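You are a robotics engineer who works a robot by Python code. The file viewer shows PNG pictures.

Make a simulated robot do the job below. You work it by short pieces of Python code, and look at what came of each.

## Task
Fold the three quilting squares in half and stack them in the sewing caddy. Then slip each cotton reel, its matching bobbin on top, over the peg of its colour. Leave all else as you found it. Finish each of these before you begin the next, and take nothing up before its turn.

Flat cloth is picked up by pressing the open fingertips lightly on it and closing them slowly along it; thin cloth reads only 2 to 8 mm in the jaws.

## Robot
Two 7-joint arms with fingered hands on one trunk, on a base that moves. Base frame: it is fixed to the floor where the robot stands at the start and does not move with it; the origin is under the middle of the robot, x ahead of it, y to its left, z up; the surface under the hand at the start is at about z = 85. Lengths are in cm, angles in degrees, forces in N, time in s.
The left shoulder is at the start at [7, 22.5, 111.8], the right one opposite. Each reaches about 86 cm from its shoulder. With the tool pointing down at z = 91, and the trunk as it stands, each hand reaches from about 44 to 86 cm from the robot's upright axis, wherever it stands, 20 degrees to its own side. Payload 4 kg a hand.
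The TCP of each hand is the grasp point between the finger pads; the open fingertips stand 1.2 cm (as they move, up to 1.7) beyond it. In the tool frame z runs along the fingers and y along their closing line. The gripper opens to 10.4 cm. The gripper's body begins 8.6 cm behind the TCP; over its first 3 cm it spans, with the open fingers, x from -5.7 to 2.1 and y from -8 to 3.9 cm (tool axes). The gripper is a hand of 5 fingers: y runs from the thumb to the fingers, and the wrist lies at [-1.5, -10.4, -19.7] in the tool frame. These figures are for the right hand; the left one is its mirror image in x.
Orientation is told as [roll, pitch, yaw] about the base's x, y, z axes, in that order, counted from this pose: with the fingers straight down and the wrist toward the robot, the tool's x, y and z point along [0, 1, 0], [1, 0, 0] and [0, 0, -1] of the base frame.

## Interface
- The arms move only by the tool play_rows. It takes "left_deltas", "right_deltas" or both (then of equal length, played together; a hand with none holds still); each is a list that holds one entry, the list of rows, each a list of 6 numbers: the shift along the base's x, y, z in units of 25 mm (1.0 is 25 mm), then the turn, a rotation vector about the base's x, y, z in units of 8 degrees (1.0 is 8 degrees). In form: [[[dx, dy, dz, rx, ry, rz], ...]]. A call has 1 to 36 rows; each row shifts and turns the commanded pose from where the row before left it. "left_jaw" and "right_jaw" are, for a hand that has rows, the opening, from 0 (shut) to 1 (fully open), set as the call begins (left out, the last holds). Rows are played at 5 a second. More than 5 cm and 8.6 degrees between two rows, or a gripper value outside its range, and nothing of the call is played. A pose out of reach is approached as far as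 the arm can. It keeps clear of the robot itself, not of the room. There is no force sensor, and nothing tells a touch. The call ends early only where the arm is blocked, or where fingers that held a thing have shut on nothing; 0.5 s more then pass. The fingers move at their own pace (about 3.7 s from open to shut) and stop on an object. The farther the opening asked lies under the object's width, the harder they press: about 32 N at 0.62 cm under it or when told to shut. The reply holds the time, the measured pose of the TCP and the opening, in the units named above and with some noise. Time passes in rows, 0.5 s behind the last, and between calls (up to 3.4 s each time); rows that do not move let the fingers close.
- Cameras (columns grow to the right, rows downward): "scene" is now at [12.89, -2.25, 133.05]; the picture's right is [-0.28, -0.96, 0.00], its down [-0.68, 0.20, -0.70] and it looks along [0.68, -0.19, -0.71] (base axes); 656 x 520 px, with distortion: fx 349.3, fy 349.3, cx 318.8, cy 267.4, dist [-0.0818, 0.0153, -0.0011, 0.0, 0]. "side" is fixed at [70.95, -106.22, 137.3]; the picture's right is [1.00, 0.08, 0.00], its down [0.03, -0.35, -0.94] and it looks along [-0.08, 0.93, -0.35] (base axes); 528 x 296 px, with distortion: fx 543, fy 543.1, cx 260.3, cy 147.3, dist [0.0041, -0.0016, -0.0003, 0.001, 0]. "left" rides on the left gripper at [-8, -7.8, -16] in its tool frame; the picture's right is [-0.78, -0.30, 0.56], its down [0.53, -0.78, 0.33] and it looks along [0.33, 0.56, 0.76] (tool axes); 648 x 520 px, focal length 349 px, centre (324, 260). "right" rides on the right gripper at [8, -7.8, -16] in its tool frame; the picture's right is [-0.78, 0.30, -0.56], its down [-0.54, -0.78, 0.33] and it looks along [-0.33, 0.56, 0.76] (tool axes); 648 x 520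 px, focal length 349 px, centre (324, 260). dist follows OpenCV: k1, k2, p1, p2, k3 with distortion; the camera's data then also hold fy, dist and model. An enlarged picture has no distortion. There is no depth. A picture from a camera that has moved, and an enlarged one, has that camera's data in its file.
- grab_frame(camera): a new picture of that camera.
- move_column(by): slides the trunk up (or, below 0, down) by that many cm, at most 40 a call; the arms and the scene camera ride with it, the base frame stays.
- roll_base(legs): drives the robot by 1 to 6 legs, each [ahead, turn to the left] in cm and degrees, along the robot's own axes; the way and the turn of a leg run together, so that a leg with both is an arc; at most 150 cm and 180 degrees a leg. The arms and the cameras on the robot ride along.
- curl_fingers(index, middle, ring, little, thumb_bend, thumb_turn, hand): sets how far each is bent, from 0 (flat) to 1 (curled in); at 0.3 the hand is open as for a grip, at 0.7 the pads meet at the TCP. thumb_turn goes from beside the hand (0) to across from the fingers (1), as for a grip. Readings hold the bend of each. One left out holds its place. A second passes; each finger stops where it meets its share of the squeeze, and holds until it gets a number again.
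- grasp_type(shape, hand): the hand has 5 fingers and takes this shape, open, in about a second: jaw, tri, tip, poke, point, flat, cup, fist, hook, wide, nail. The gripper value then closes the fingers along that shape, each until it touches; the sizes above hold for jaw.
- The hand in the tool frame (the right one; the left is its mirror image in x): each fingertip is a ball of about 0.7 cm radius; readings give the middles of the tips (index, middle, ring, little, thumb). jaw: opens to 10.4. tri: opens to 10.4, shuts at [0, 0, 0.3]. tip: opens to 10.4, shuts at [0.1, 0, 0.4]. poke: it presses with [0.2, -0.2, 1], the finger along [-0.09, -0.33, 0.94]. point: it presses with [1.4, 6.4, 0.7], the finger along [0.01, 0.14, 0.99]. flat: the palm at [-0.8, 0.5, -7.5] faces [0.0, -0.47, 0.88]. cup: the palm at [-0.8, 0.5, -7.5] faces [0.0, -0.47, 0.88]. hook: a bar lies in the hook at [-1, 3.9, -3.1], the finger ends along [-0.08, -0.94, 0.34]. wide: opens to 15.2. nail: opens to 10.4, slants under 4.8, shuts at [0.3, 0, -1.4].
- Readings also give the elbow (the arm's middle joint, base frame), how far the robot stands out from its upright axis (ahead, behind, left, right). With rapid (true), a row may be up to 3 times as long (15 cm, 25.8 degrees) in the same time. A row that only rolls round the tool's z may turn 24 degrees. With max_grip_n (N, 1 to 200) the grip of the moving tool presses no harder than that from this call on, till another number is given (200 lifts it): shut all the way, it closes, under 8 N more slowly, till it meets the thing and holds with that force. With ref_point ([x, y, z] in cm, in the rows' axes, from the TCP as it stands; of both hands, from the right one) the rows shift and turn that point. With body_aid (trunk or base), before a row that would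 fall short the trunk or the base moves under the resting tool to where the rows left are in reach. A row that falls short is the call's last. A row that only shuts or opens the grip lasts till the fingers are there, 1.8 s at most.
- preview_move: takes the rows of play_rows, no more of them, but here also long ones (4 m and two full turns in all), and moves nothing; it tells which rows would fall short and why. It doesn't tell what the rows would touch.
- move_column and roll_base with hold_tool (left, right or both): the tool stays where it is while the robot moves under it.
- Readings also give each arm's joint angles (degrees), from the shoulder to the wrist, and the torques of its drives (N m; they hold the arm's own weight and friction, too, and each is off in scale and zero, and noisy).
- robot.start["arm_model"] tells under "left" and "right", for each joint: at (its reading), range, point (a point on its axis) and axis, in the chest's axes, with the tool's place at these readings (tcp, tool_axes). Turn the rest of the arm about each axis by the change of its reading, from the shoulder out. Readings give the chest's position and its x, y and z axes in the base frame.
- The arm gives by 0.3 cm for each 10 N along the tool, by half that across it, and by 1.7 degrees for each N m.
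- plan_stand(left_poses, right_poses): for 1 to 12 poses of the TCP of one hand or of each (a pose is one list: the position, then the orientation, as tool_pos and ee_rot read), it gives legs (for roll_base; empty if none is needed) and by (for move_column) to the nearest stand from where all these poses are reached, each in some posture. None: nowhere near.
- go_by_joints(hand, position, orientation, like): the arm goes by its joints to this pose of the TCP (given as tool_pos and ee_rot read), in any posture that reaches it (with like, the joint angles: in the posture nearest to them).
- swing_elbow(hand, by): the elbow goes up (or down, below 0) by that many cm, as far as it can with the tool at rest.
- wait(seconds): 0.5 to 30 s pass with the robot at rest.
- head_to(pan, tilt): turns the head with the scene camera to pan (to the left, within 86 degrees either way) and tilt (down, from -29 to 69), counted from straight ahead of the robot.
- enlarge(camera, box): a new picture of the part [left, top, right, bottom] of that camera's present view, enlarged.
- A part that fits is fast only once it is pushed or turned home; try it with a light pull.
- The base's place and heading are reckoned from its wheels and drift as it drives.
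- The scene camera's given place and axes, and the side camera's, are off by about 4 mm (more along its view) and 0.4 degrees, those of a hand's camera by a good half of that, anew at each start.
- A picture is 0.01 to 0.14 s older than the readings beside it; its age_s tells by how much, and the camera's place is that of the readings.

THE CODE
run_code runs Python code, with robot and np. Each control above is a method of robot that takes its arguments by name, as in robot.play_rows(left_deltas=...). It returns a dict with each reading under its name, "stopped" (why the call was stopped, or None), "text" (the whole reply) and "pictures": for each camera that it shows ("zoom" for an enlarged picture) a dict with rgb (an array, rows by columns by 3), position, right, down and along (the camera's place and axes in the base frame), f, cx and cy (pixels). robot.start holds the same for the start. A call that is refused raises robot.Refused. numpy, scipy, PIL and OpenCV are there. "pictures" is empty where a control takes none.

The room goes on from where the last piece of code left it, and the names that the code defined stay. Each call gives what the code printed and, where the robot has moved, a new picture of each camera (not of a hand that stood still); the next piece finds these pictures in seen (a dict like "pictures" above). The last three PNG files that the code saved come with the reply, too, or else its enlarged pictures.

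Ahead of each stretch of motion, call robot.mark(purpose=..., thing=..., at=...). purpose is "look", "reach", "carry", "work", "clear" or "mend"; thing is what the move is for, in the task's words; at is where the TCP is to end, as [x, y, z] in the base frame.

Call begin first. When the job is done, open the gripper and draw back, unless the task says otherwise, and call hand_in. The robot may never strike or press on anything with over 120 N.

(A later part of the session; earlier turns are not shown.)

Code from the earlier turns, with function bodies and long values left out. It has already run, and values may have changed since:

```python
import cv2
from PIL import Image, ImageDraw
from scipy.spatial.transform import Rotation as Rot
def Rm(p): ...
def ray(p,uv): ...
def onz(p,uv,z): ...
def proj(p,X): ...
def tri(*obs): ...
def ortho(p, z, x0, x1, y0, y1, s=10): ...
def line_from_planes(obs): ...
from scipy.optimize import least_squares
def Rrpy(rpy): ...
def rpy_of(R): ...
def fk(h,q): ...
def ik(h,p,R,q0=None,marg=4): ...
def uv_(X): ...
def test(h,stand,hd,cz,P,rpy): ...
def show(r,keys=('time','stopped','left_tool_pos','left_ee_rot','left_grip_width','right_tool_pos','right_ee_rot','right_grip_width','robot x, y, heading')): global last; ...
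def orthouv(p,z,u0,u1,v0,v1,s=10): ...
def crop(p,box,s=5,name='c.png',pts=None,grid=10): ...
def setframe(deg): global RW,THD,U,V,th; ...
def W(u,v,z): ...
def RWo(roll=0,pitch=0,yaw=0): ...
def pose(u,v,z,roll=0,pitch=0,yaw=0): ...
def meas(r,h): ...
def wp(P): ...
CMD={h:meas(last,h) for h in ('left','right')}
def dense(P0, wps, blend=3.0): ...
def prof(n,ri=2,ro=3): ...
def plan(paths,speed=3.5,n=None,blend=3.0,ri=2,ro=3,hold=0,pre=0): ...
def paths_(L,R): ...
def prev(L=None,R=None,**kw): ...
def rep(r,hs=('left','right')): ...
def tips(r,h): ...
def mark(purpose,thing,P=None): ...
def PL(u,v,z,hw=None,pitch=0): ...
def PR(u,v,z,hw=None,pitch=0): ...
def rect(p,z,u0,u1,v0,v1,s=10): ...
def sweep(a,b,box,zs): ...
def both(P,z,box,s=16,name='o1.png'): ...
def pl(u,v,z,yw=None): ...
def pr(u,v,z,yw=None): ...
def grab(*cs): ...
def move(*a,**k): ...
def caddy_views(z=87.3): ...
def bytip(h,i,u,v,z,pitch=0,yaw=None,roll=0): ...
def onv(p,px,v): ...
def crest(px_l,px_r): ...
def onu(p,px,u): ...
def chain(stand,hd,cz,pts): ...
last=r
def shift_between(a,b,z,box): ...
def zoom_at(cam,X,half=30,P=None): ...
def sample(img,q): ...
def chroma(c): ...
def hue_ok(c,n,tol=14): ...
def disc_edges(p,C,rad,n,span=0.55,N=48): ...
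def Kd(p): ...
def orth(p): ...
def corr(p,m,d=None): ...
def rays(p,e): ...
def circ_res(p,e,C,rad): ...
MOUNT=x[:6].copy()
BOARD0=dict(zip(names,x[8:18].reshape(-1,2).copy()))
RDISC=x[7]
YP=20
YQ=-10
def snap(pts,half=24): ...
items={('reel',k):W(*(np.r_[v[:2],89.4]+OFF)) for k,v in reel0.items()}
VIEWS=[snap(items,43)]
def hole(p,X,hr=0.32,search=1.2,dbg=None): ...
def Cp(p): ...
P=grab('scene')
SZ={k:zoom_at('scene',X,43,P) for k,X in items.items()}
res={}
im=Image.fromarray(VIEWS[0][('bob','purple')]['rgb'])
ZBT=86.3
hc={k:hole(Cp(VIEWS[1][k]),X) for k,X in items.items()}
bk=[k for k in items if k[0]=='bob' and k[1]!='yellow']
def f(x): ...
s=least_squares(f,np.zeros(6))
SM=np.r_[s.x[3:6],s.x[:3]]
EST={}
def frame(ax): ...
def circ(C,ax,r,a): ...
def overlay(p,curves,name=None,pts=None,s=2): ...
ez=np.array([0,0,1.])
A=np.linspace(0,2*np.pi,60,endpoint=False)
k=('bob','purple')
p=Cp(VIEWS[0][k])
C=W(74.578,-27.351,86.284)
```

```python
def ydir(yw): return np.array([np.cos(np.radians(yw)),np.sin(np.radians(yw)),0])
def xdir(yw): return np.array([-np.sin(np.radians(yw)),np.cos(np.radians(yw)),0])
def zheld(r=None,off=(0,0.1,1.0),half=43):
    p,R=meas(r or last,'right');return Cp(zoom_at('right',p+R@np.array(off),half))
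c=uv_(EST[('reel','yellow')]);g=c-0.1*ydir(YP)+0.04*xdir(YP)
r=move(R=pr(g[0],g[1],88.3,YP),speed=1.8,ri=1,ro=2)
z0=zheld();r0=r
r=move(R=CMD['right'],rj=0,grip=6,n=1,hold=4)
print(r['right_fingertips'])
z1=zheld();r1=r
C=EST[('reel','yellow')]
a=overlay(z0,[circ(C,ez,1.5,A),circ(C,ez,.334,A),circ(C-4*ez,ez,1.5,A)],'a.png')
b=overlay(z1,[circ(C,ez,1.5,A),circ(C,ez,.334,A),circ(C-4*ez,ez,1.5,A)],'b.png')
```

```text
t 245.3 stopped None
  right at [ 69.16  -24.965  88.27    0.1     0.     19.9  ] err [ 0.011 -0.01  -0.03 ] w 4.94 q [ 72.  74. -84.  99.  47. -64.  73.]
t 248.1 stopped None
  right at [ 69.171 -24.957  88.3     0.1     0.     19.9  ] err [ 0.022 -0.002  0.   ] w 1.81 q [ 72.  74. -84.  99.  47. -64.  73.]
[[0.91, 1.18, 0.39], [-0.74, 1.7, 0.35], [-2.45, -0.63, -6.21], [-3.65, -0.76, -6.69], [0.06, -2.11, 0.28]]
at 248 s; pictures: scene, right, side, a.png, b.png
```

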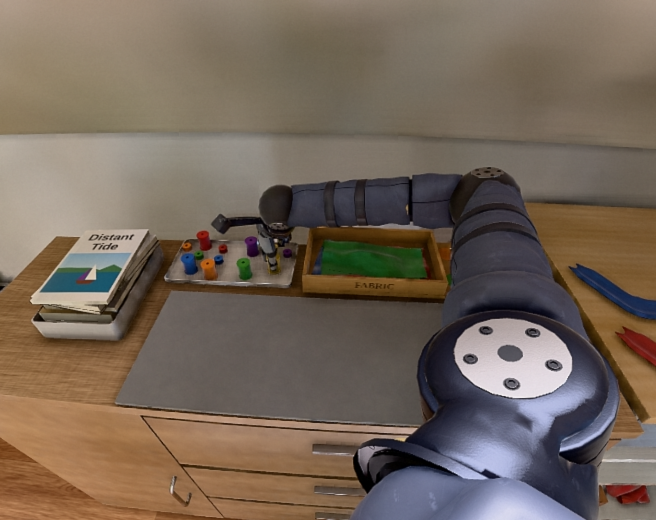

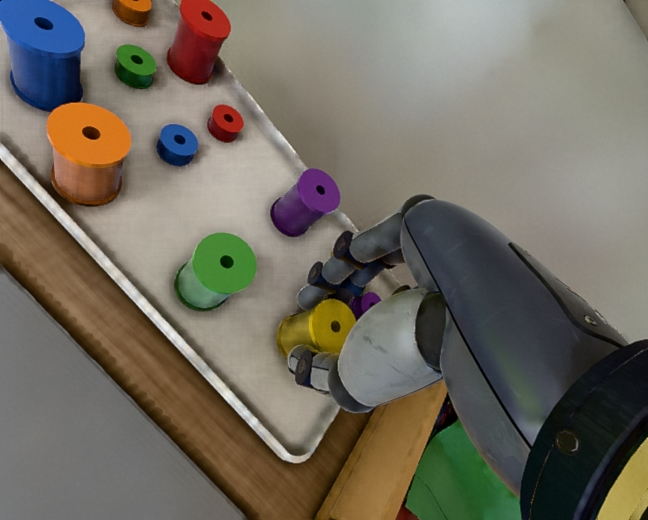

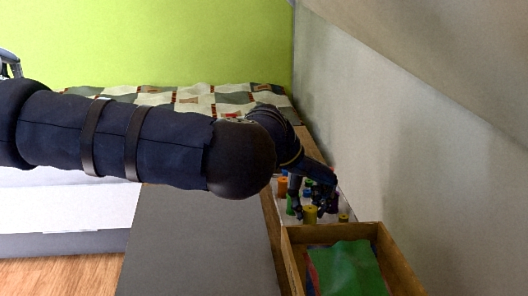

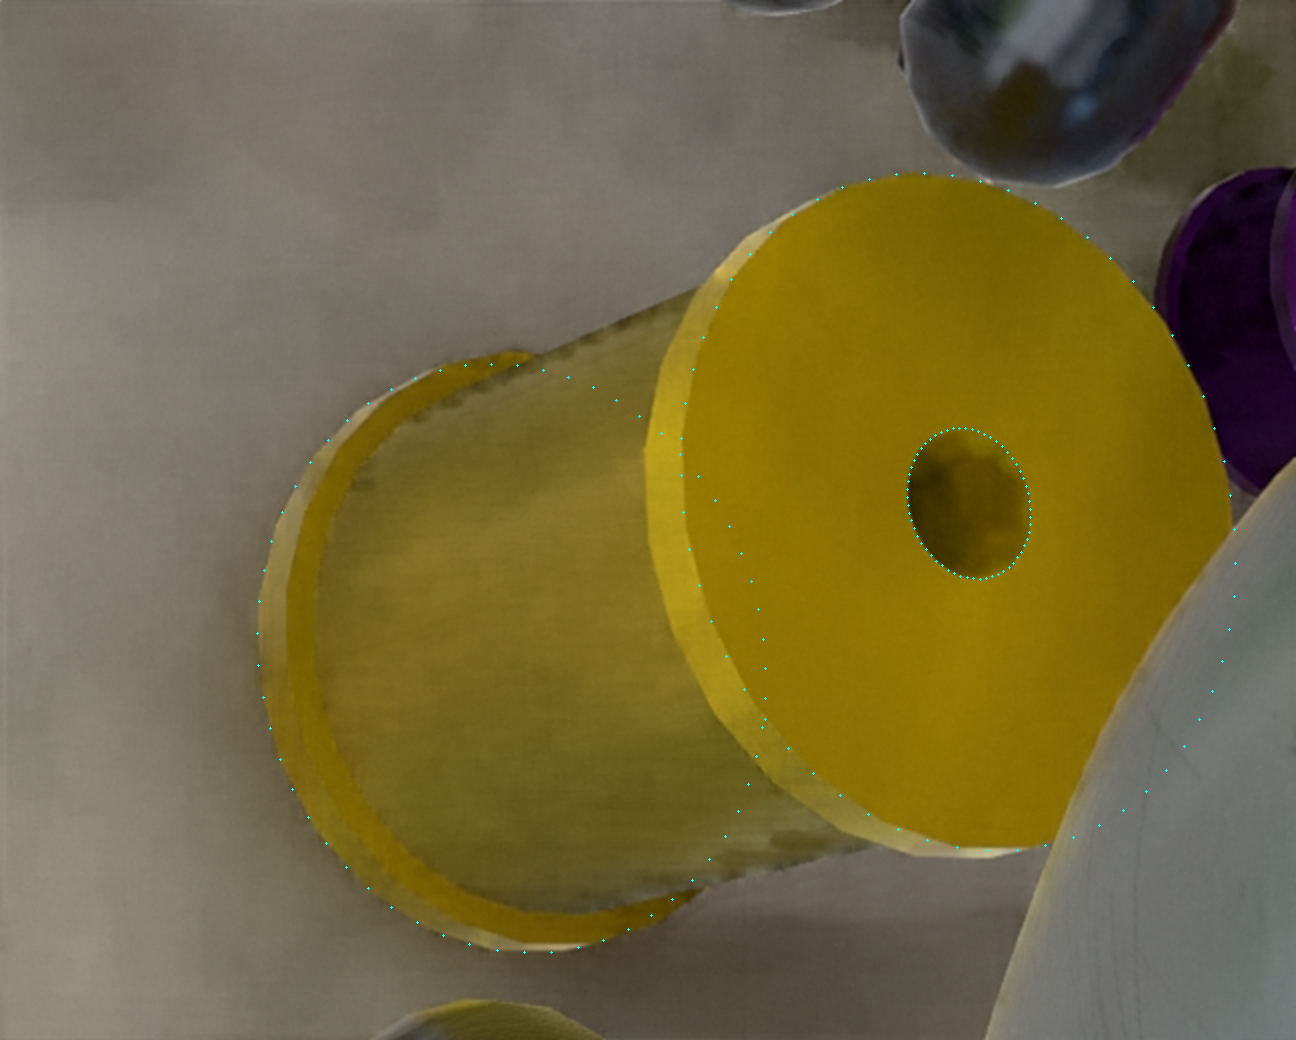

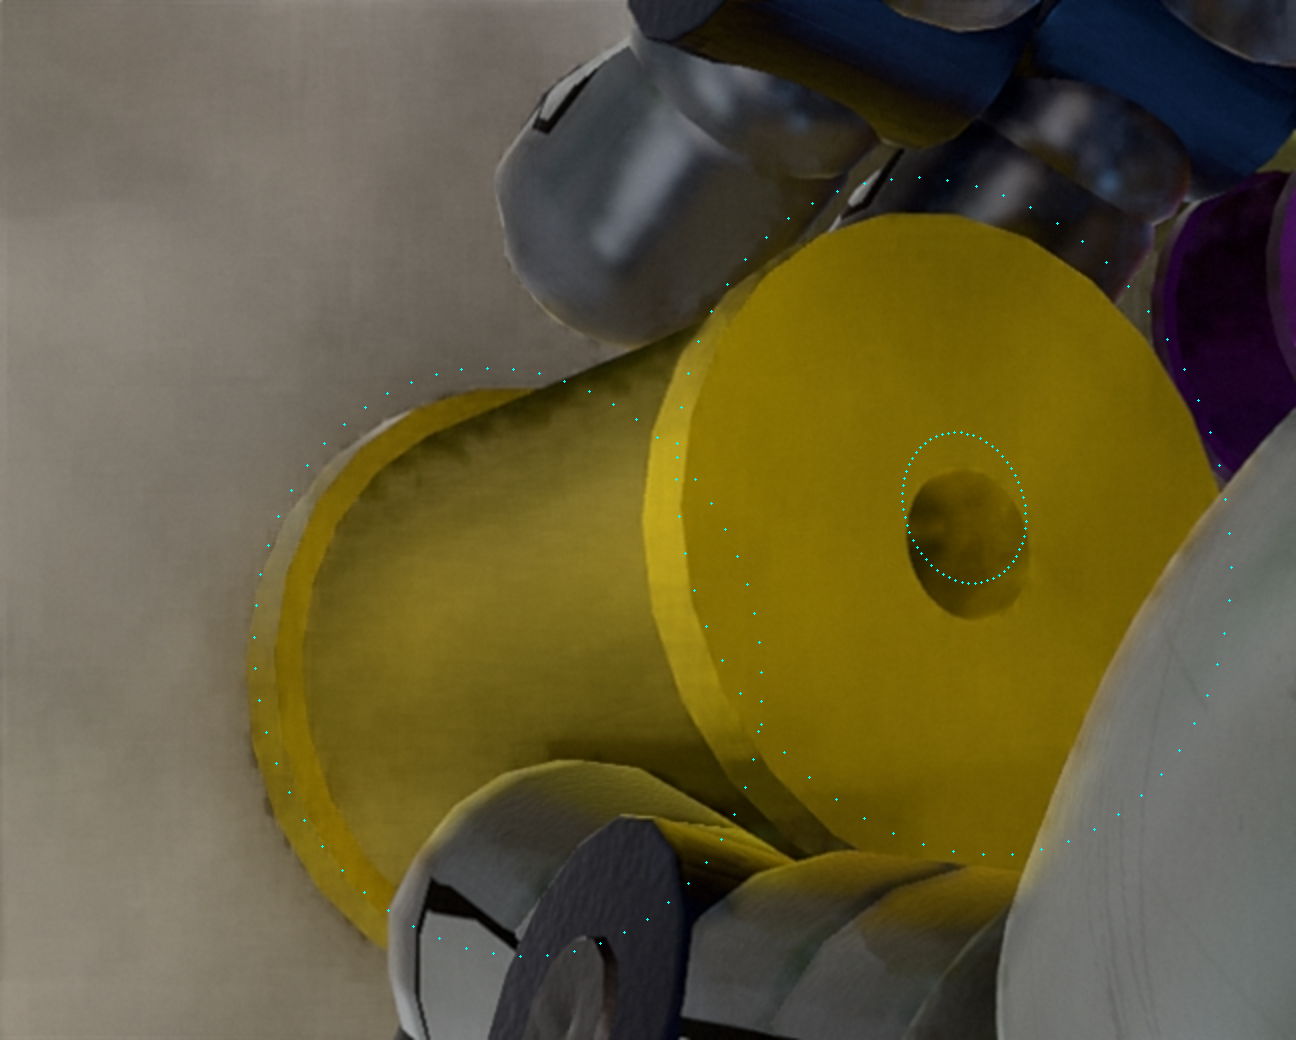

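```python
DIM={'reel':dict(R=1.497,H=4.0,t=0.25,rb=1.35),'bob':dict(R=1.045,H=1.15,t=0.08,rb=0.94)}
def gradimg(p,s=1.2):
    lab=cv2.cvtColor(p['rgb'].astype('f4')/255,cv2.COLOR_RGB2LAB);lab=cv2.GaussianBlur(lab,(0,0),s)
    return cv2.Sobel(lab,-1,1,0,ksize=3)/8,cv2.Sobel(lab,-1,0,1,ksize=3)/8
def gn(G,q,n):
    mx=q[...,0].astype('f4').reshape(-1,q.shape[-2]);my=q[...,1].astype('f4').reshape(-1,q.shape[-2])
    gx=cv2.remap(G[0],mx,my,cv2.INTER_LINEAR).reshape(q.shape[:-1]+(3,));gy=cv2.remap(G[1],mx,my,cv2.INTER_LINEAR).reshape(q.shape[:-1]+(3,))
    return np.linalg.norm(gx*n[...,:1]+gy*n[...,1:],axis=-1)
def pj(p,X):
    c=(X-p['position'])@Rm(p).T;return c[...,:2]/c[...,2:]*p['f']+np.array([p['cx']-.5,p['cy']-.5])
def model(p,kind,C,ax,a0,da=0):
    D=DIM[kind];full=np.linspace(0,2*np.pi,72,endpoint=False)+da;near=a0+np.radians(np.linspace(-72,72,40))+da
    return [circ(C,ax,.334,full[::2]),circ(C,ax,D['R'],full),circ(C-D['H']*ax,ax,D['R'],near),circ(C-(D['H']-D['t'])*ax,ax,D['R'],near),circ(C-(D['H']-D['t'])*ax,ax,D['rb'],near)]
def axv(t): 
    a=np.array([t[0],t[1],1.]);return a/np.linalg.norm(a)
def fit_item(p,kind,C0,ax0=None,search=0.8,tilt=0.12,name=None,zs=0.05,use=(0,1,2,3)):
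    G=gradimg(p);ax=ez if ax0 is None else ax0;e1,e2,_=frame(ax);d=p['position']-C0;a0=np.arctan2(d@e2,d@e1);k=p['f']/((C0-p['position'])@p['along'])
    def mn(C,ax,idx=use):
        M=model(p,kind,C,ax,a0);N=model(p,kind,C,ax,a0,1e-3);q=pj(p,np.vstack([M[i] for i in idx]));t=pj(p,np.vstack([N[i] for i in idx]))-q;t/=np.linalg.norm(t,axis=1)[:,None];return q,np.c_[t[:,1],-t[:,0]]
    G2=gradimg(p,2.0);q,n=mn(C0,ax,(0,1));S=np.arange(-search*k,search*k,2.);o=np.stack(np.meshgrid(S,S),-1).reshape(-1,2)
    sc=np.concatenate([np.sqrt(np.minimum(gn(G2,q[None]+oo[:,None],n[None]),2.5)).mean(1) for oo in np.array_split(o,max(1,len(o)//4000))]);C=onz(p,pj(p,C0)+o[np.argmax(sc)],C0[2])
    t0=ax[:2]/ax[2];best=(-1,None);st=0.02/DIM[kind]['H']
    if kind=='reel':
        for a in np.arange(-tilt,tilt,st):
            for b in np.arange(-tilt,tilt,st):
                q,n=mn(C,axv(t0+[a,b]),(2,3,4));s_=np.sqrt(np.minimum(gn(G2,q[None],n[None]),2.5)).mean()
                if s_>best[0]:best=(s_,t0+[a,b])
        t0=best[1]
    x=np.r_[C,t0]
    for w in (7,5,4,3):
        q,n=mn(x[:3],axv(x[3:]));ts=np.arange(-w,w+.01,.25);g=gn(G,q[None]+ts[:,None,None]*n[None],n[None]);j=g.argmax(0);ok=(j>0)&(j<len(ts)-1)&(g.max(0)>0.5)&(q[:,0]>8)&(q[:,0]<640)&(q[:,1]>8)&(q[:,1]<512)
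        ww=np.clip(g-0.75*g.max(0),0,None)+1e-9;E=q+((ww*ts[:,None]).sum(0)/ww.sum(0))[:,None]*n
        f=lambda y:np.r_[(((mn(y[:3],axv(y[3:]))[0]-E)*n).sum(1))[ok],(y[2]-C0[2])/zs*1.0]
        s=least_squares(f,x,loss='cauchy',f_scale=0.8,x_scale=[1,1,1,.3,.3]);x=s.x
    C,ax=x[:3],axv(x[3:])
    if name: overlay(p,[],name,pts=E[ok][np.abs(s.fun[:-1])<1.5]) if False else overlay(p,model(p,kind,C,ax,a0)[:4],name)
    return C,ax,int((np.abs(s.fun)<1.2).sum()),round(float(np.median(np.abs(s.fun))),2)
def intool(r,C,ax,kind):
    p,R=meas(r,'right');return R.T@(C-p),R.T@(C-DIM[kind]['H']*ax-p)
for z,r_,nm in ((z0,r0,None),(z1,r1,'b.png')):
    C,ax,n,e=fit_item(z,'reel',EST[('reel','yellow')],name=nm);print(uv_(C),np.degrees(uv_(ax)[:2]),n,e,intool(r_,C,ax,'reel'))
print(z1['position'],r1['right_tool_pos'],r1['right_ee_rot'])
```

```text
[ 69.28  -24.968  89.079] [0.024 0.018] 148 0.37 (array([-0.042,  0.112, -0.809]), array([-0.05 ,  0.11 ,  3.191]))
[ 69.135 -25.071  89.126] [ 0.613 -0.406] 118 0.39 (array([-0.094, -0.073, -0.826]), array([-0.06 , -0.103,  3.174]))
[ 61.584  -8.666 104.194] [72.54, -12.06, 88.3] [0.1, 0.0, 30.3]
at 248 s; pictures: b.png
```

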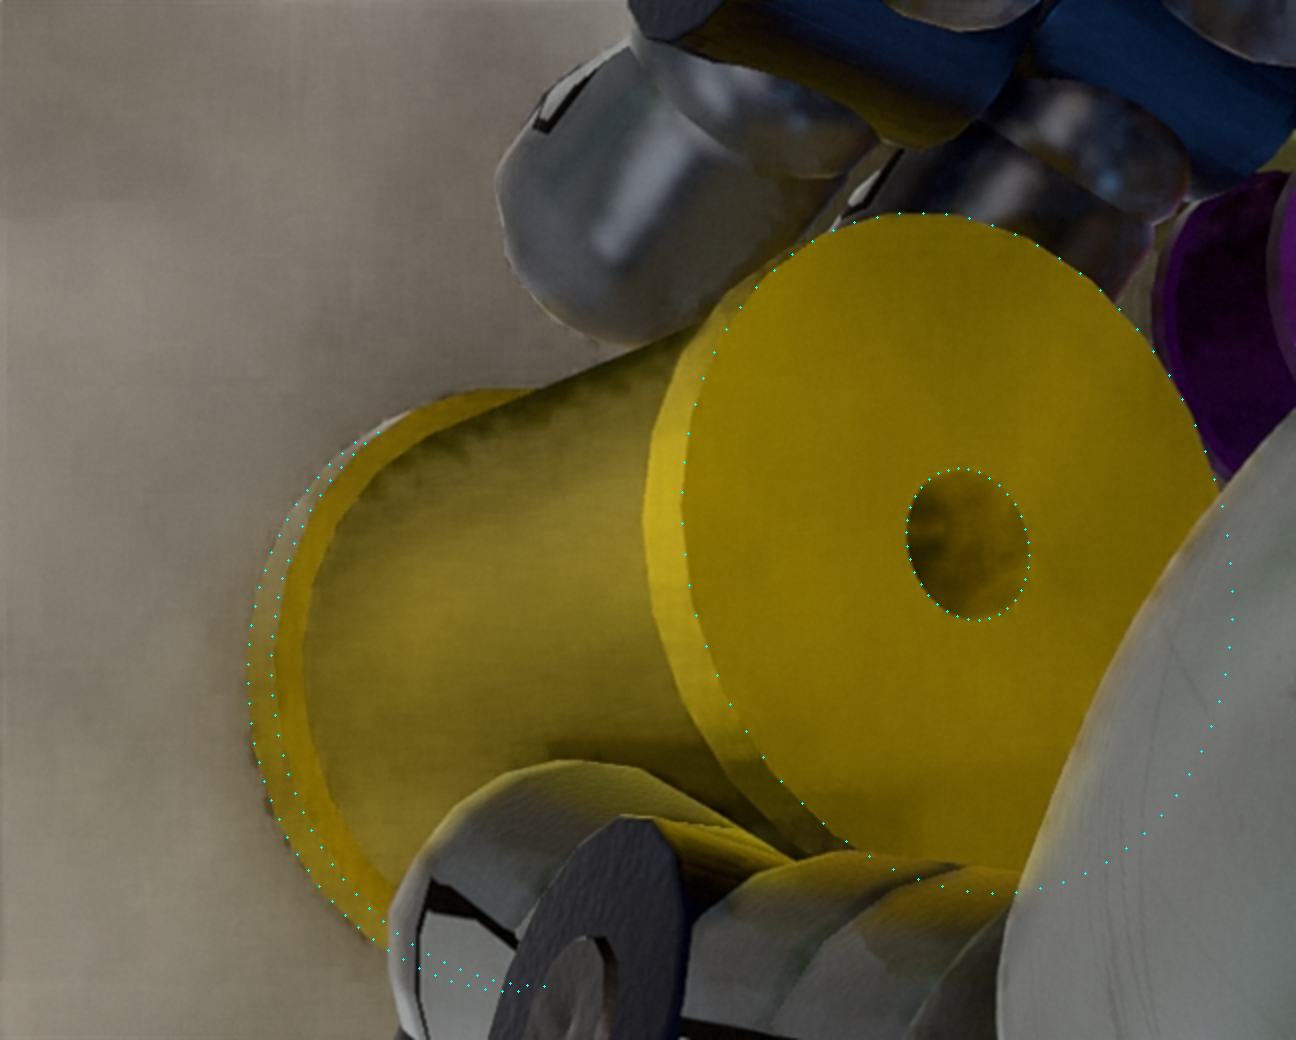

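```python
CR=np.array([[-0.78,0.30,-0.56],[-0.54,-0.78,0.33],[-0.33,0.56,0.76]])
MOUNT_OLD=MOUNT.copy();MOUNT=MOUNT.copy();MOUNT[:3]=CR@np.array([0.10,-0.03,0.03]);print(MOUNT)
dsh=-0.344*xdir(YP)-0.154*ydir(YP)
EST={k:W(*(uv_(v)+dsh)) for k,v in EST.items()}
PEG={k:np.r_[v+np.array([0.18,0.27])+(-0.344*xdir(10)-0.154*ydir(10))[:2]] for k,v in dict(BOARD0,orange=np.array([76.14,-65.88])).items()};print(PEG)
held=np.array([-0.41,-0.25,3.17])
def tcp_for(uv,held,yw): return np.r_[uv[:2],0]-held[0]*xdir(yw)-held[1]*ydir(yw)
g=tcp_for(PEG['yellow'],held,YQ)
mark('carry','yellow cotton reel',pr(g[0],g[1],89.3,YQ))
c=wp(CMD['right'])
r=move(R=[pr(c[0],c[1],99.1,YP),pr(g[0],g[1],99.1,YQ)],blend=7,speed=3.8,ri=3,ro=4)
print(r['right_fingertips'])
def pegsnap(half=43):
    return snap({k:W(v[0],v[1],88) for k,v in PEG.items()},half)
PV=[pegsnap(60)]
zh=zheld(off=(-.4,-.2,2.5),half=48);Image.fromarray(zh['rgb']).save('z.png')
```

```text
[-0.104 -0.021 -0.027 -0.24  -0.257  0.053]
{'green': array([ 67.019, -65.901]), 'yellow': array([ 66.988, -71.505]), 'red': array([ 66.934, -77.11 ]), 'purple': array([ 76.187, -71.573]), 'blue': array([ 76.145, -77.182]), 'orange': array([ 76.228, -65.976])}
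t 252.1 stopped None
  right at [ 67.247 -71.169  99.06    0.1    -0.2    -9.9  ] err [-0.058 -0.024 -0.04 ] w 1.84 q [ 84. 138. -87. 109.  69. -59.  45.]
[[0.91, 1.18, 0.39], [-0.89, 1.64, 0.41], [-2.49, -0.61, -6.33], [-3.77, -0.61, -6.81], [0.06, -2.11, 0.28]]
at 252 s; pictures: scene, right, side, z.png
```

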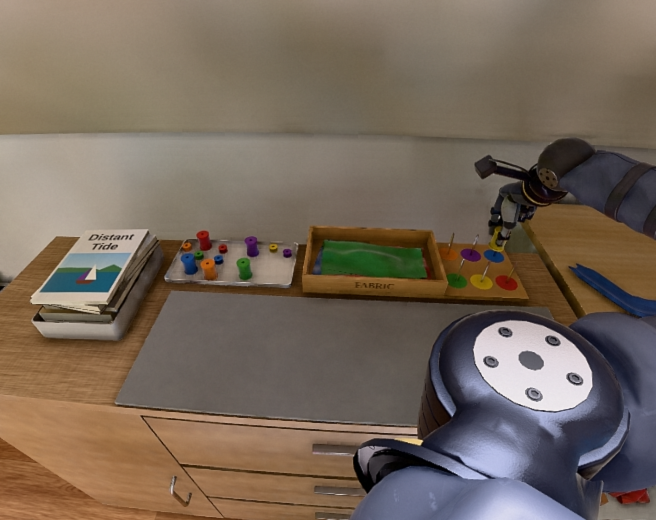

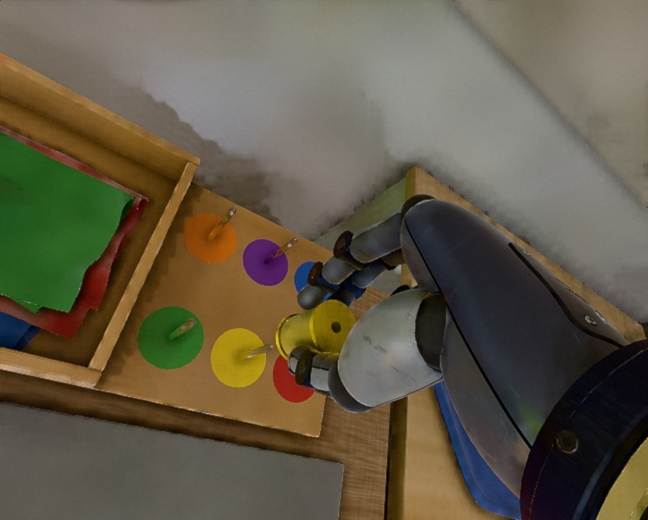

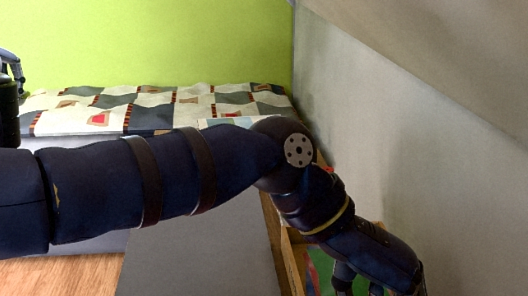

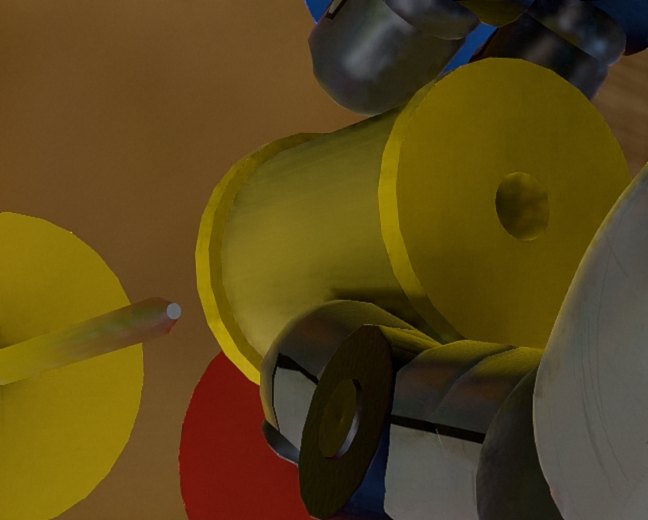

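```python
def pjE(p,X): return pj(p,np.atleast_2d(X))
def fit_disc(p,C0,rad=None,w0=0.45,free='xy'):
    G=gradimg(p);rad=rad or RDISC;x=np.r_[C0,rad];k=p['f']/((C0-p['position'])@p['along']);a=np.linspace(0,2*np.pi,144,endpoint=False)
    def mn(y):
        q=pj(p,circ(y[:3],ez,y[3],a));t=pj(p,circ(y[:3],ez,y[3],a+1e-3))-q;t/=np.linalg.norm(t,axis=1)[:,None];return q,np.c_[t[:,1],-t[:,0]]
    for w in (w0*k,0.15*k,3.5):
        q,n=mn(x);ts=np.arange(-w,w+.01,.25);g=gn(G,q[None]+ts[:,None,None]*n[None],n[None]);j=g.argmax(0);ok=(j>0)&(j<len(ts)-1)&(g.max(0)>1.0)&(q[:,0]>8)&(q[:,0]<640)&(q[:,1]>8)&(q[:,1]<512)
        ww=np.clip(g-0.75*g.max(0),0,None)*(np.abs(ts[:,None]-ts[j][None])<3)+1e-9;E=q+((ww*ts[:,None]).sum(0)/ww.sum(0))[:,None]*n
        f=lambda y:np.r_[((mn(y)[0]-E)*n).sum(1)[ok],(y[2]-C0[2])*1e3,(y[3]-rad)*(0.01 if 'r' in free else 1e3)]
        s=least_squares(f,x,loss='cauchy',f_scale=0.8);x=s.x
    good=np.abs(s.fun[:-2])<1.5
    return x,E[ok][good]
DE={}
for k in ('green','yellow','orange','purple'):
    p=Cp(PV[0][k]);x,E=fit_disc(p,W(*PEG[k],86.1),free='r');DE[k]=(p,E);print(k,uv_(x[:3]),round(x[3],3),len(E),uv_(x[:3])[:2]-PEG[k])
pp,R=meas(last,'right');C,ax,n,e=fit_item(zh,'reel',pp+R@np.array([-.41,-.23,-.82]),name='b.png');print(uv_(C),np.degrees(uv_(ax)[:2]),n,e,intool(last,C,ax,'reel'),uv_(C-4*ax))
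ZT={k:Cp(zoom_at('right',W(*PEG[k],91),43)) for k in ('green','yellow','orange','purple')}
ims=[]
for k,p in ZT.items():
    c=proj(p,W(*PEG[k],92.3));ims.append(crop(p,[int(c[0])-50,int(c[1])-40,int(c[0])+50,int(c[1])+40],6,None,pts=[c]))
im=Image.new('RGB',(1200,960))
for i,m in enumerate(ims): im.paste(m,((i%2)*600,(i//2)*480))
im.save('c.png')
```

```text
green [ 67.015 -65.916  86.1  ] 2.394 144 [-0.004 -0.014]
yellow [ 66.998 -71.522  86.1  ] 2.399 139 [ 0.011 -0.017]
orange [ 76.23  -65.945  86.1  ] 2.396 140 [0.002 0.031]
purple [ 76.216 -71.551  86.1  ] 2.395 139 [0.029 0.022]
[ 66.956 -71.609  99.878] [-0.046 -1.623] 109 0.35 (array([-0.482, -0.208, -0.82 ]), array([-0.377, -0.238,  3.178])) [ 66.96  -71.495  95.88 ]
at 252 s; pictures: b.png, c.png
```

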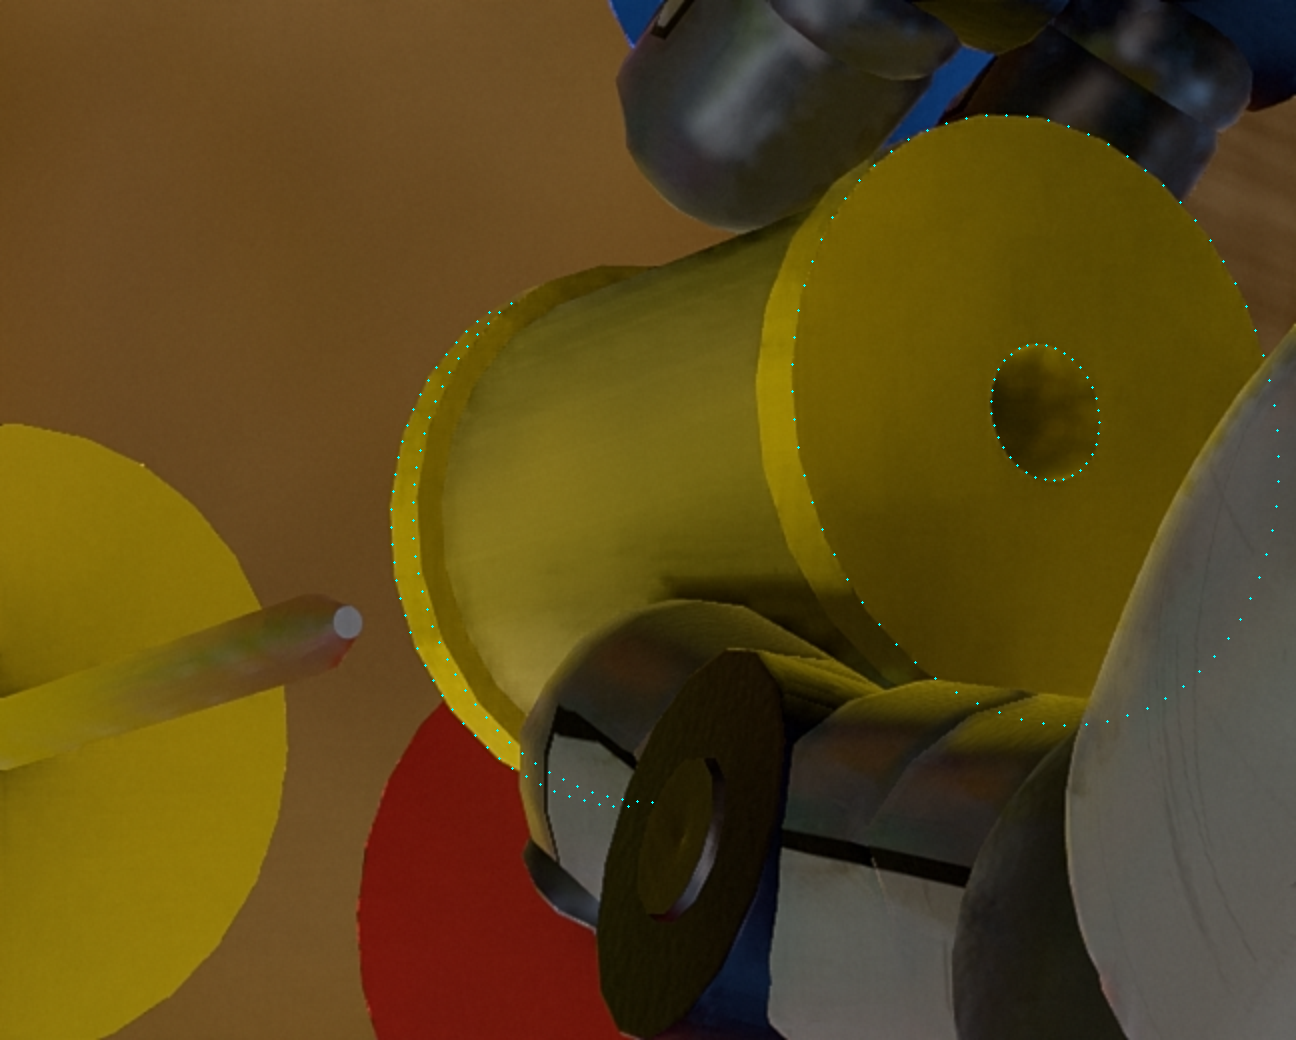

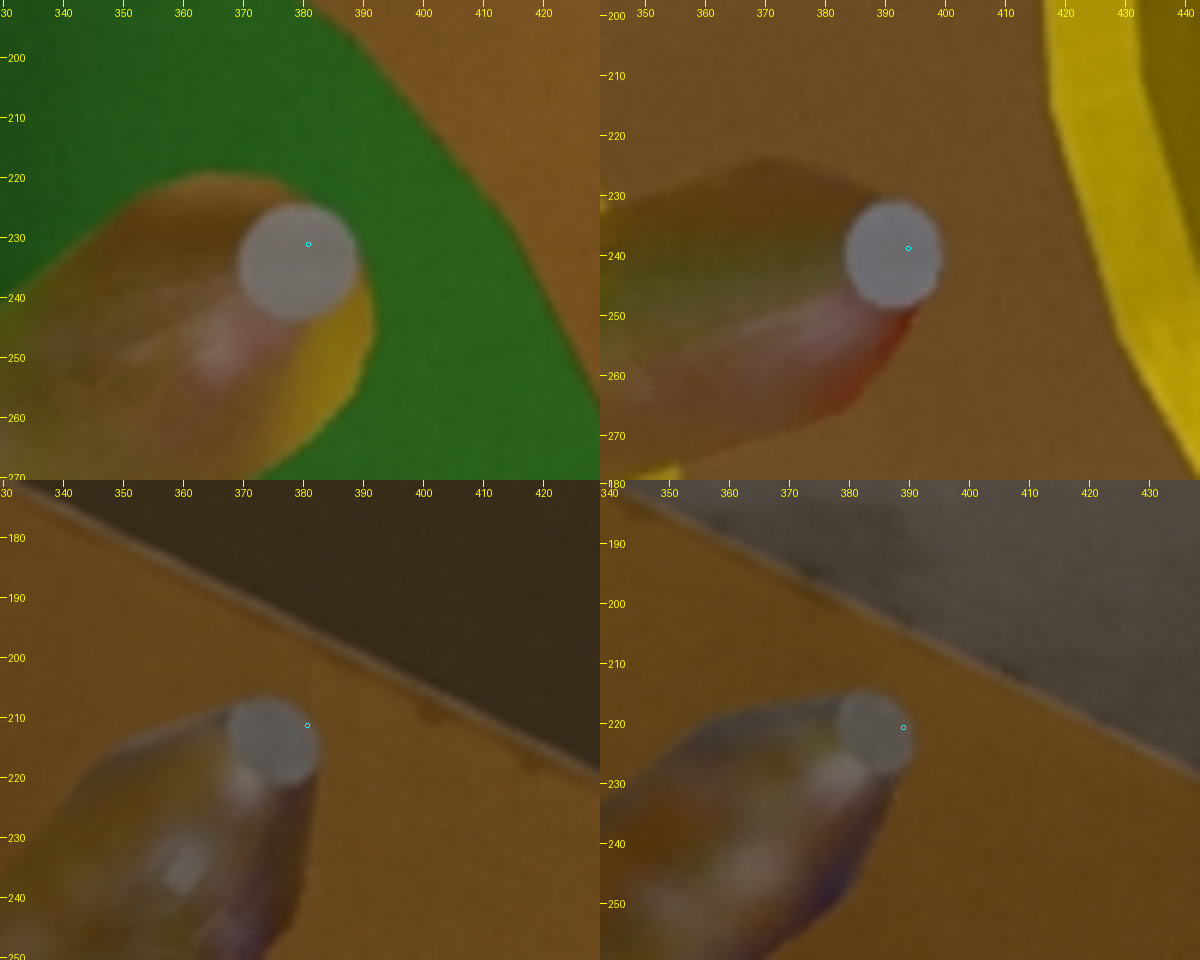

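```python
ZTIP=92.25
PEG.update({k:uv_(fit_disc(DE[k][0],W(*PEG[k],86.1),rad=2.396)[0][:3])[:2] for k in DE});RDISC=2.396
def seat_pose(topT,botT,uv,zbot,yw,kt=1.0):
    R0=RWo(0,0,yw);a=R0@(topT-botT);a/=np.linalg.norm(a);w=np.cross(a,ez);R=Rot.from_rotvec(w*kt).as_matrix()@R0
    return (W(uv[0],uv[1],zbot)-R@botT,R)
topT,botT=intool(last,C,ax,'reel')
P1=seat_pose(topT,botT,PEG['yellow'],ZTIP+0.25,YQ);print(wp(P1))
r=move(R=P1,speed=1.3,ri=1,ro=2)
zh=zheld(off=(-.4,-.2,2.0),half=48)
pp,R=meas(last,'right');C,ax,n,e=fit_item(zh,'reel',pp+R@topT,R@(topT-botT)/4,search=0.3,tilt=0.04,name='b.png');print(uv_(C),np.degrees(uv_(ax)[:2]),n,e,intool(last,C,ax,'reel'),uv_(C-4*ax))
for k in ('green','yellow'):
    p=Cp(zoom_at('right',W(*PEG[k],86.5),60));x,E=fit_disc(p,W(*PEG[k],86.1),w0=0.2);print(k,len(E),uv_(x[:3])[:2]-PEG[k])
print(PEG)
```

```text
[ 67.289 -71.106  95.669  -1.507  -0.434  -9.994]
t 253.5 stopped None
  right at [ 67.283 -71.084  95.63   -1.4    -0.5    -9.9  ] err [-0.006  0.022 -0.039] w 1.84 q [ 84. 137. -93. 110.  63. -55.  49.]
[ 66.968 -71.527  96.444] [-0.197 -0.082] 110 0.43 (array([-0.51 , -0.227, -0.803]), array([-0.405, -0.249,  3.195])) [ 66.982 -71.521  92.444]
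green 140 [-0.014 -0.01 ]
yellow 127 [-0.017 -0.01 ]
{'green': array([ 67.015, -65.916]), 'yellow': array([ 66.998, -71.522]), 'red': array([ 66.934, -77.11 ]), 'purple': array([ 76.216, -71.551]), 'blue': array([ 76.145, -77.182]), 'orange': array([ 76.23 , -65.945])}
at 254 s; pictures: scene, right, side, b.png
```

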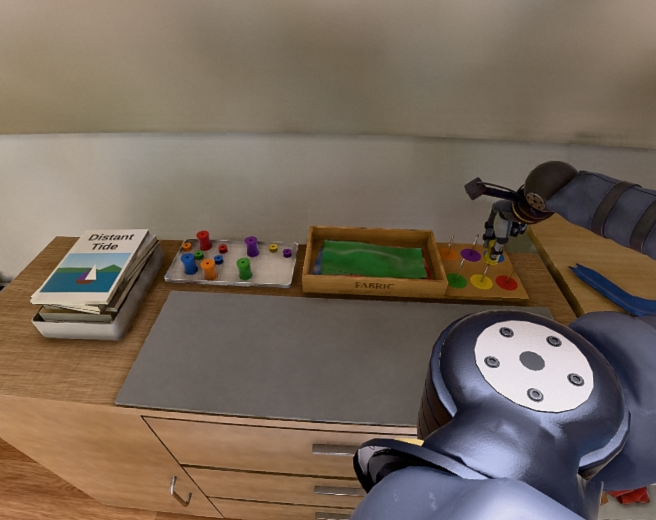

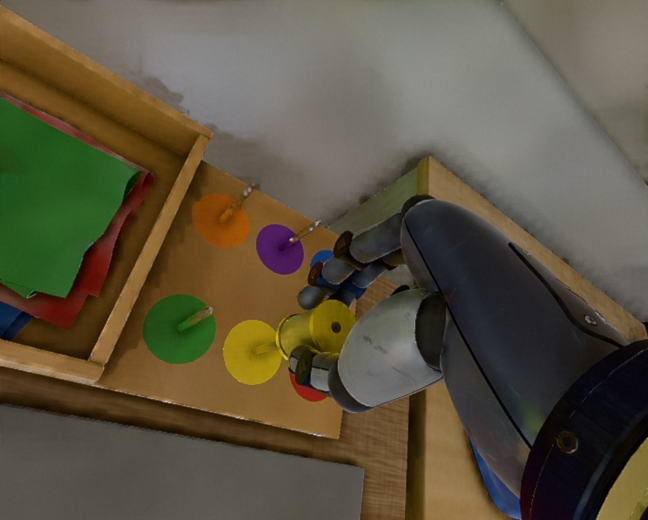

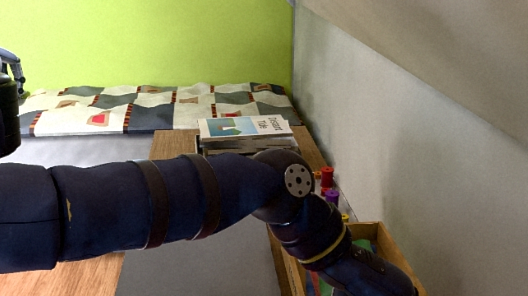

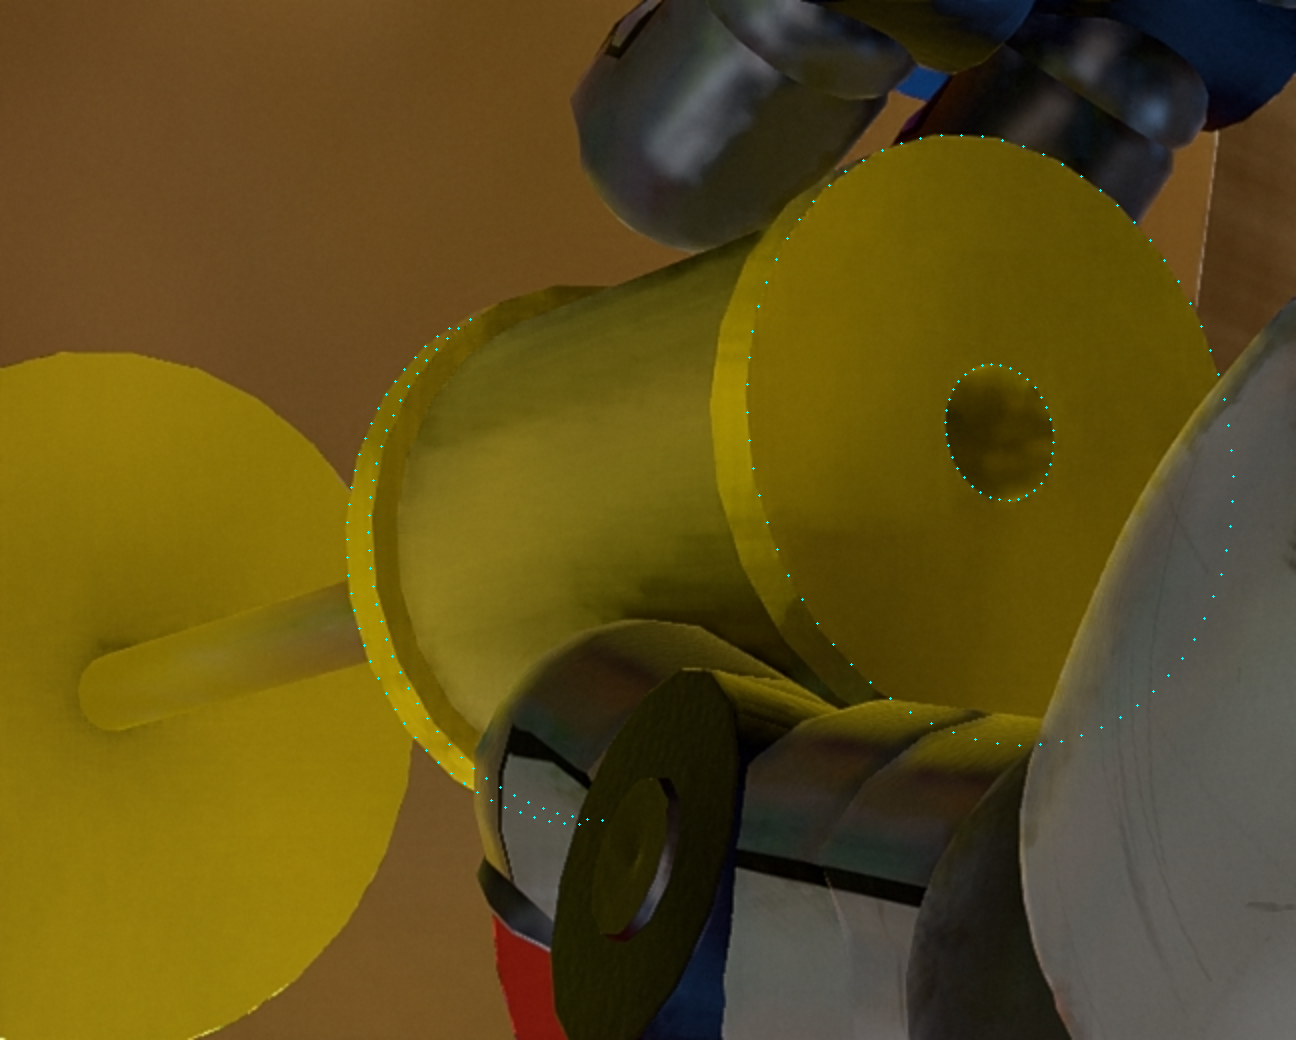

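```python
P2=(CMD['right'][0]-np.array([0,0,92.46-86.17]),CMD['right'][1])
r=move(R=P2,speed=1.3,ri=3,ro=2)
print(r['right_fingertips'])
zh=zheld(off=(-.4,-.2,0.5),half=55)
pp,R=meas(last,'right');C,ax,n,e=fit_item(zh,'reel',pp+R@topT,R@(topT-botT)/4,search=0.3,tilt=0.04,name='b.png');print(uv_(C),np.degrees(uv_(ax)[:2]),n,e,intool(last,C,ax,'reel'),uv_(C-4*ax))
```

```text
t 255.4 stopped None
  right at [ 67.282 -71.145  89.34   -1.4    -0.5   -10.   ] err [-0.007 -0.039 -0.039] w 1.84 q [  89.  135. -105.  108.   54.  -49.   54.]
[[0.91, 1.18, 0.39], [-0.81, 1.57, 0.39], [-2.49, -0.61, -6.33], [-3.77, -0.61, -6.81], [0.06, -2.11, 0.28]]
[ 66.976 -71.583  90.147] [-0.219 -0.029] 104 0.48 (array([-0.504, -0.219, -0.797]), array([-0.402, -0.239,  3.202])) [ 66.991 -71.581  86.147]
at 255 s; pictures: scene, right, side, b.png
```

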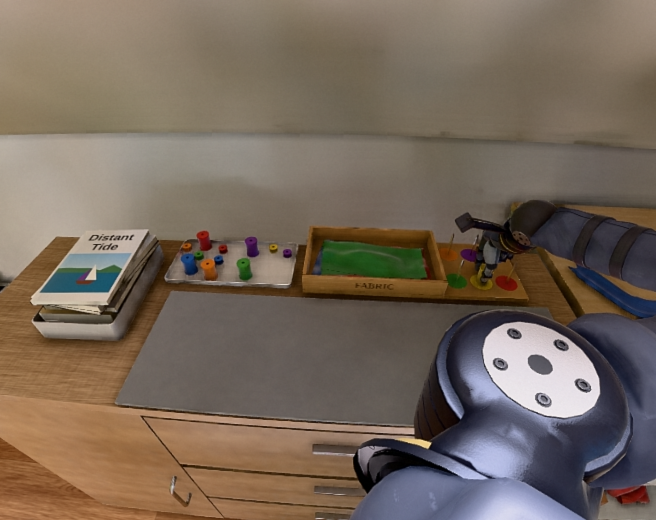

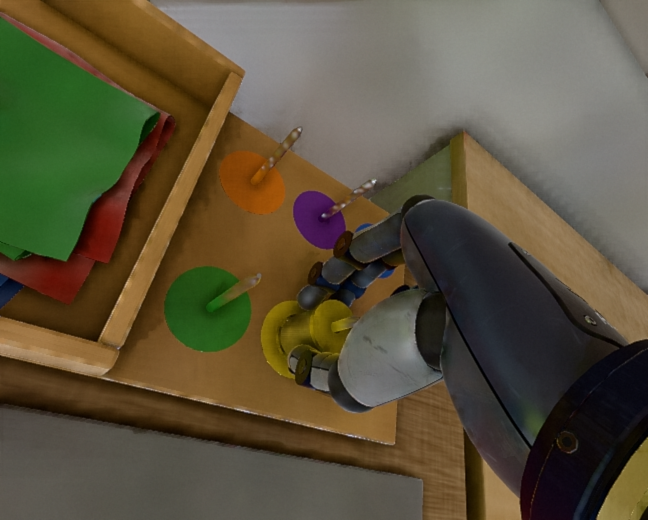

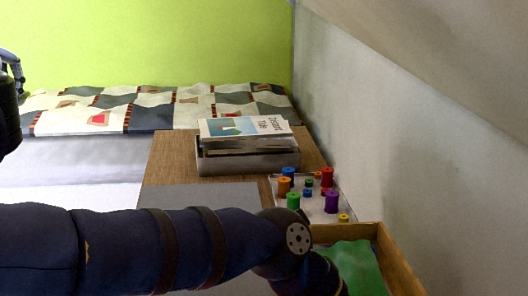

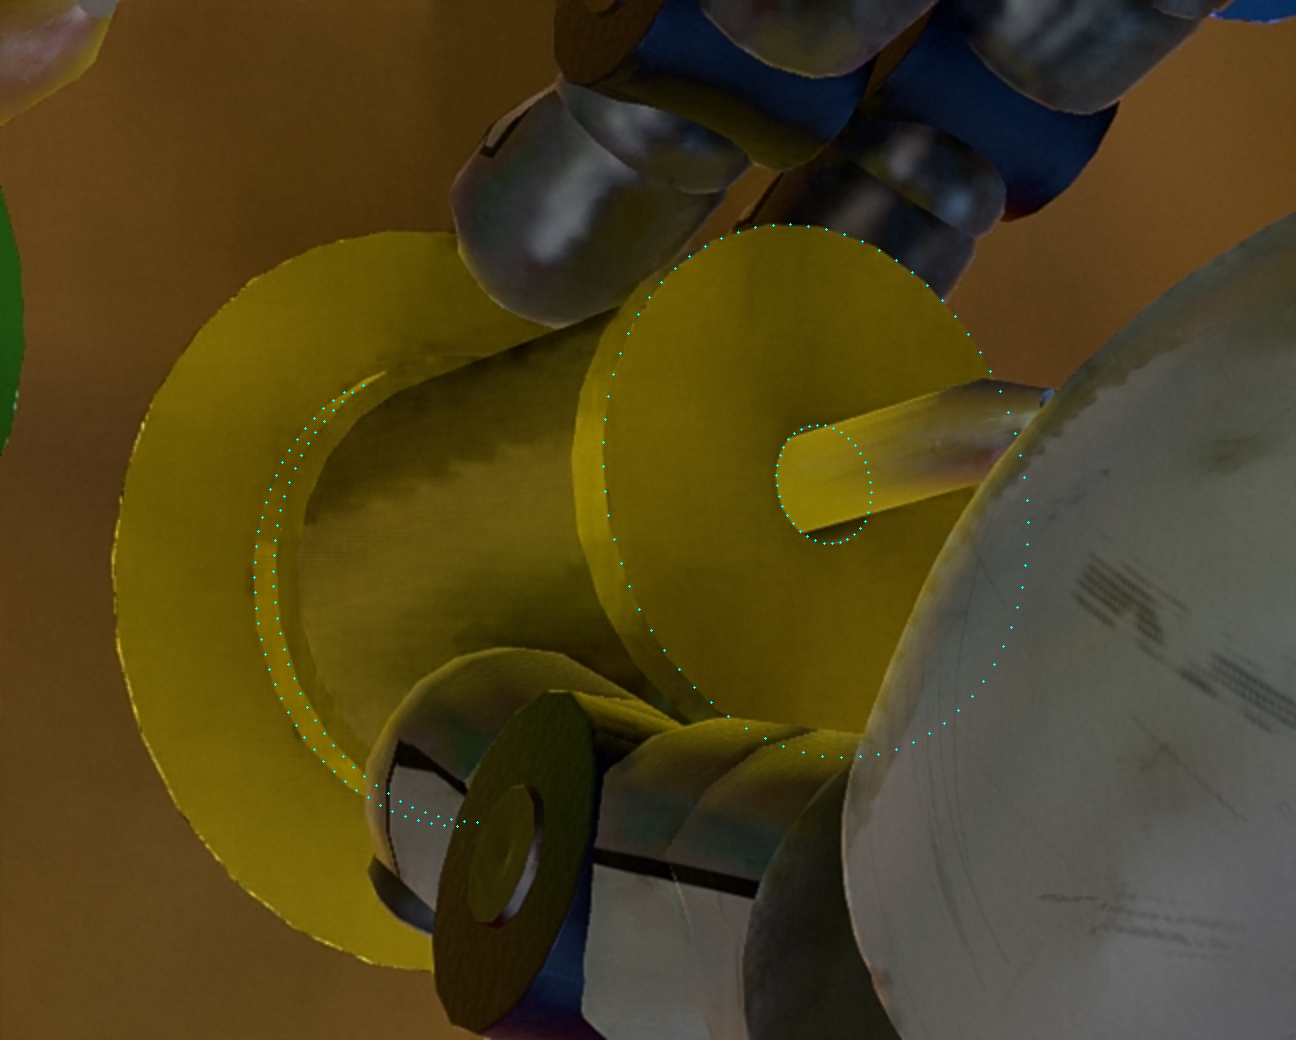

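```python
X,e=tri((Cp(seen['right']),(464,130)),(Cp(PV[0]['full']),(415,166)));print('desk back corner',uv_(X),e)
OPEN=4.8/10.4
def grasp_pose(k,z,yw=None):
    yw=YP if yw is None else yw;g=uv_(EST[k])-0.05*ydir(yw)+0.03*xdir(yw);return pr(g[0],g[1],z,yw)
def release(thing,opening=OPEN):
    mark('clear',thing,CMD['right']);return move(R=CMD['right'],rj=opening,n=1,hold=1)
def to_item(k,z,yw=None,zc=96.0,run=True,rj=None):
    c=wp(CMD['right']);G=grasp_pose(k,z,yw);g=wp(G)
    path=[(W(c[0],c[1],zc+1.5),RWo(0,0,c[5])),pr(g[0],g[1],zc+1.5,g[5]),G]
    if not run: return prev(R=path,blend=4.5,speed=3.8,ri=3,ro=6)
    mark('reach',k[1]+(' cotton reel' if k[0]=='reel' else ' bobbin'),G)
    return move(R=path,blend=4.5,speed=3.8,ri=3,ro=6,rj=rj)
to_item(('reel','green'),88.3,run=False)
c=wp(CMD['right']);G=grasp_pose(('reel','green'),88.3);g=wp(G)
_,_,tj=plan({'right':[(W(c[0],c[1],97.5),RWo(0,0,c[5])),pr(g[0],g[1],97.5,g[5]),G]},blend=4.5,speed=3.8,ri=3,ro=6)
print(np.array([wp(P) for P in tj['right']]).round(1))
```

```text
desk back corner [103.239 -91.501  85.412] [0.01, 0.01]
22 rows: every row is in reach
right fingertips at the last pose, as now bent (base frame): [[69.6, -5.5, 87.9], [70.9, -6.8, 87.9], [69.8, -9.3, 94.6], [70.4, -10.4, 95.1], [67.3, -7.9, 88.0]]
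[[ 67.3 -71.1  89.4  -1.5  -0.4 -10. ]
 [ 67.3 -71.1  90.3  -1.3  -0.4 -10. ]
 [ 67.3 -71.1  92.2  -1.   -0.3 -10. ]
 [ 67.3 -70.9  95.   -0.5  -0.1  -9.9]
 [ 67.3 -68.2  97.4  -0.   -0.   -8.3]
 [ 67.2 -64.5  97.5  -0.   -0.   -6.1]
 [ 67.2 -60.7  97.5  -0.   -0.   -4. ]
 [ 67.1 -56.9  97.5  -0.   -0.   -1.8]
 [ 67.1 -53.2  97.5  -0.   -0.    0.4]
 [ 67.  -49.4  97.5  -0.   -0.    2.6]
 [ 67.  -45.6  97.5  -0.   -0.    4.7]
 [ 67.  -41.9  97.5  -0.   -0.    6.9]
 [ 66.9 -38.1  97.5  -0.   -0.    9.1]
 [ 66.9 -34.3  97.5  -0.   -0.   11.3]
 [ 66.8 -30.5  97.5  -0.   -0.   13.5]
 [ 66.8 -26.8  97.5  -0.   -0.   15.6]
 [ 66.8 -23.   97.5  -0.   -0.   17.8]
 [ 66.7 -20.2  96.2  -0.   -0.   19.5]
 [ 66.7 -19.3  93.7  -0.   -0.   20. ]
 [ 66.7 -19.2  91.5   0.    0.   20. ]
 [ 66.7 -19.2  89.9   0.    0.   20. ]
 [ 66.7 -19.2  88.8   0.    0.   20. ]
 [ 66.7 -19.2  88.3   0.    0.   20. ]]
at 255 s; pictures: scene, side
```

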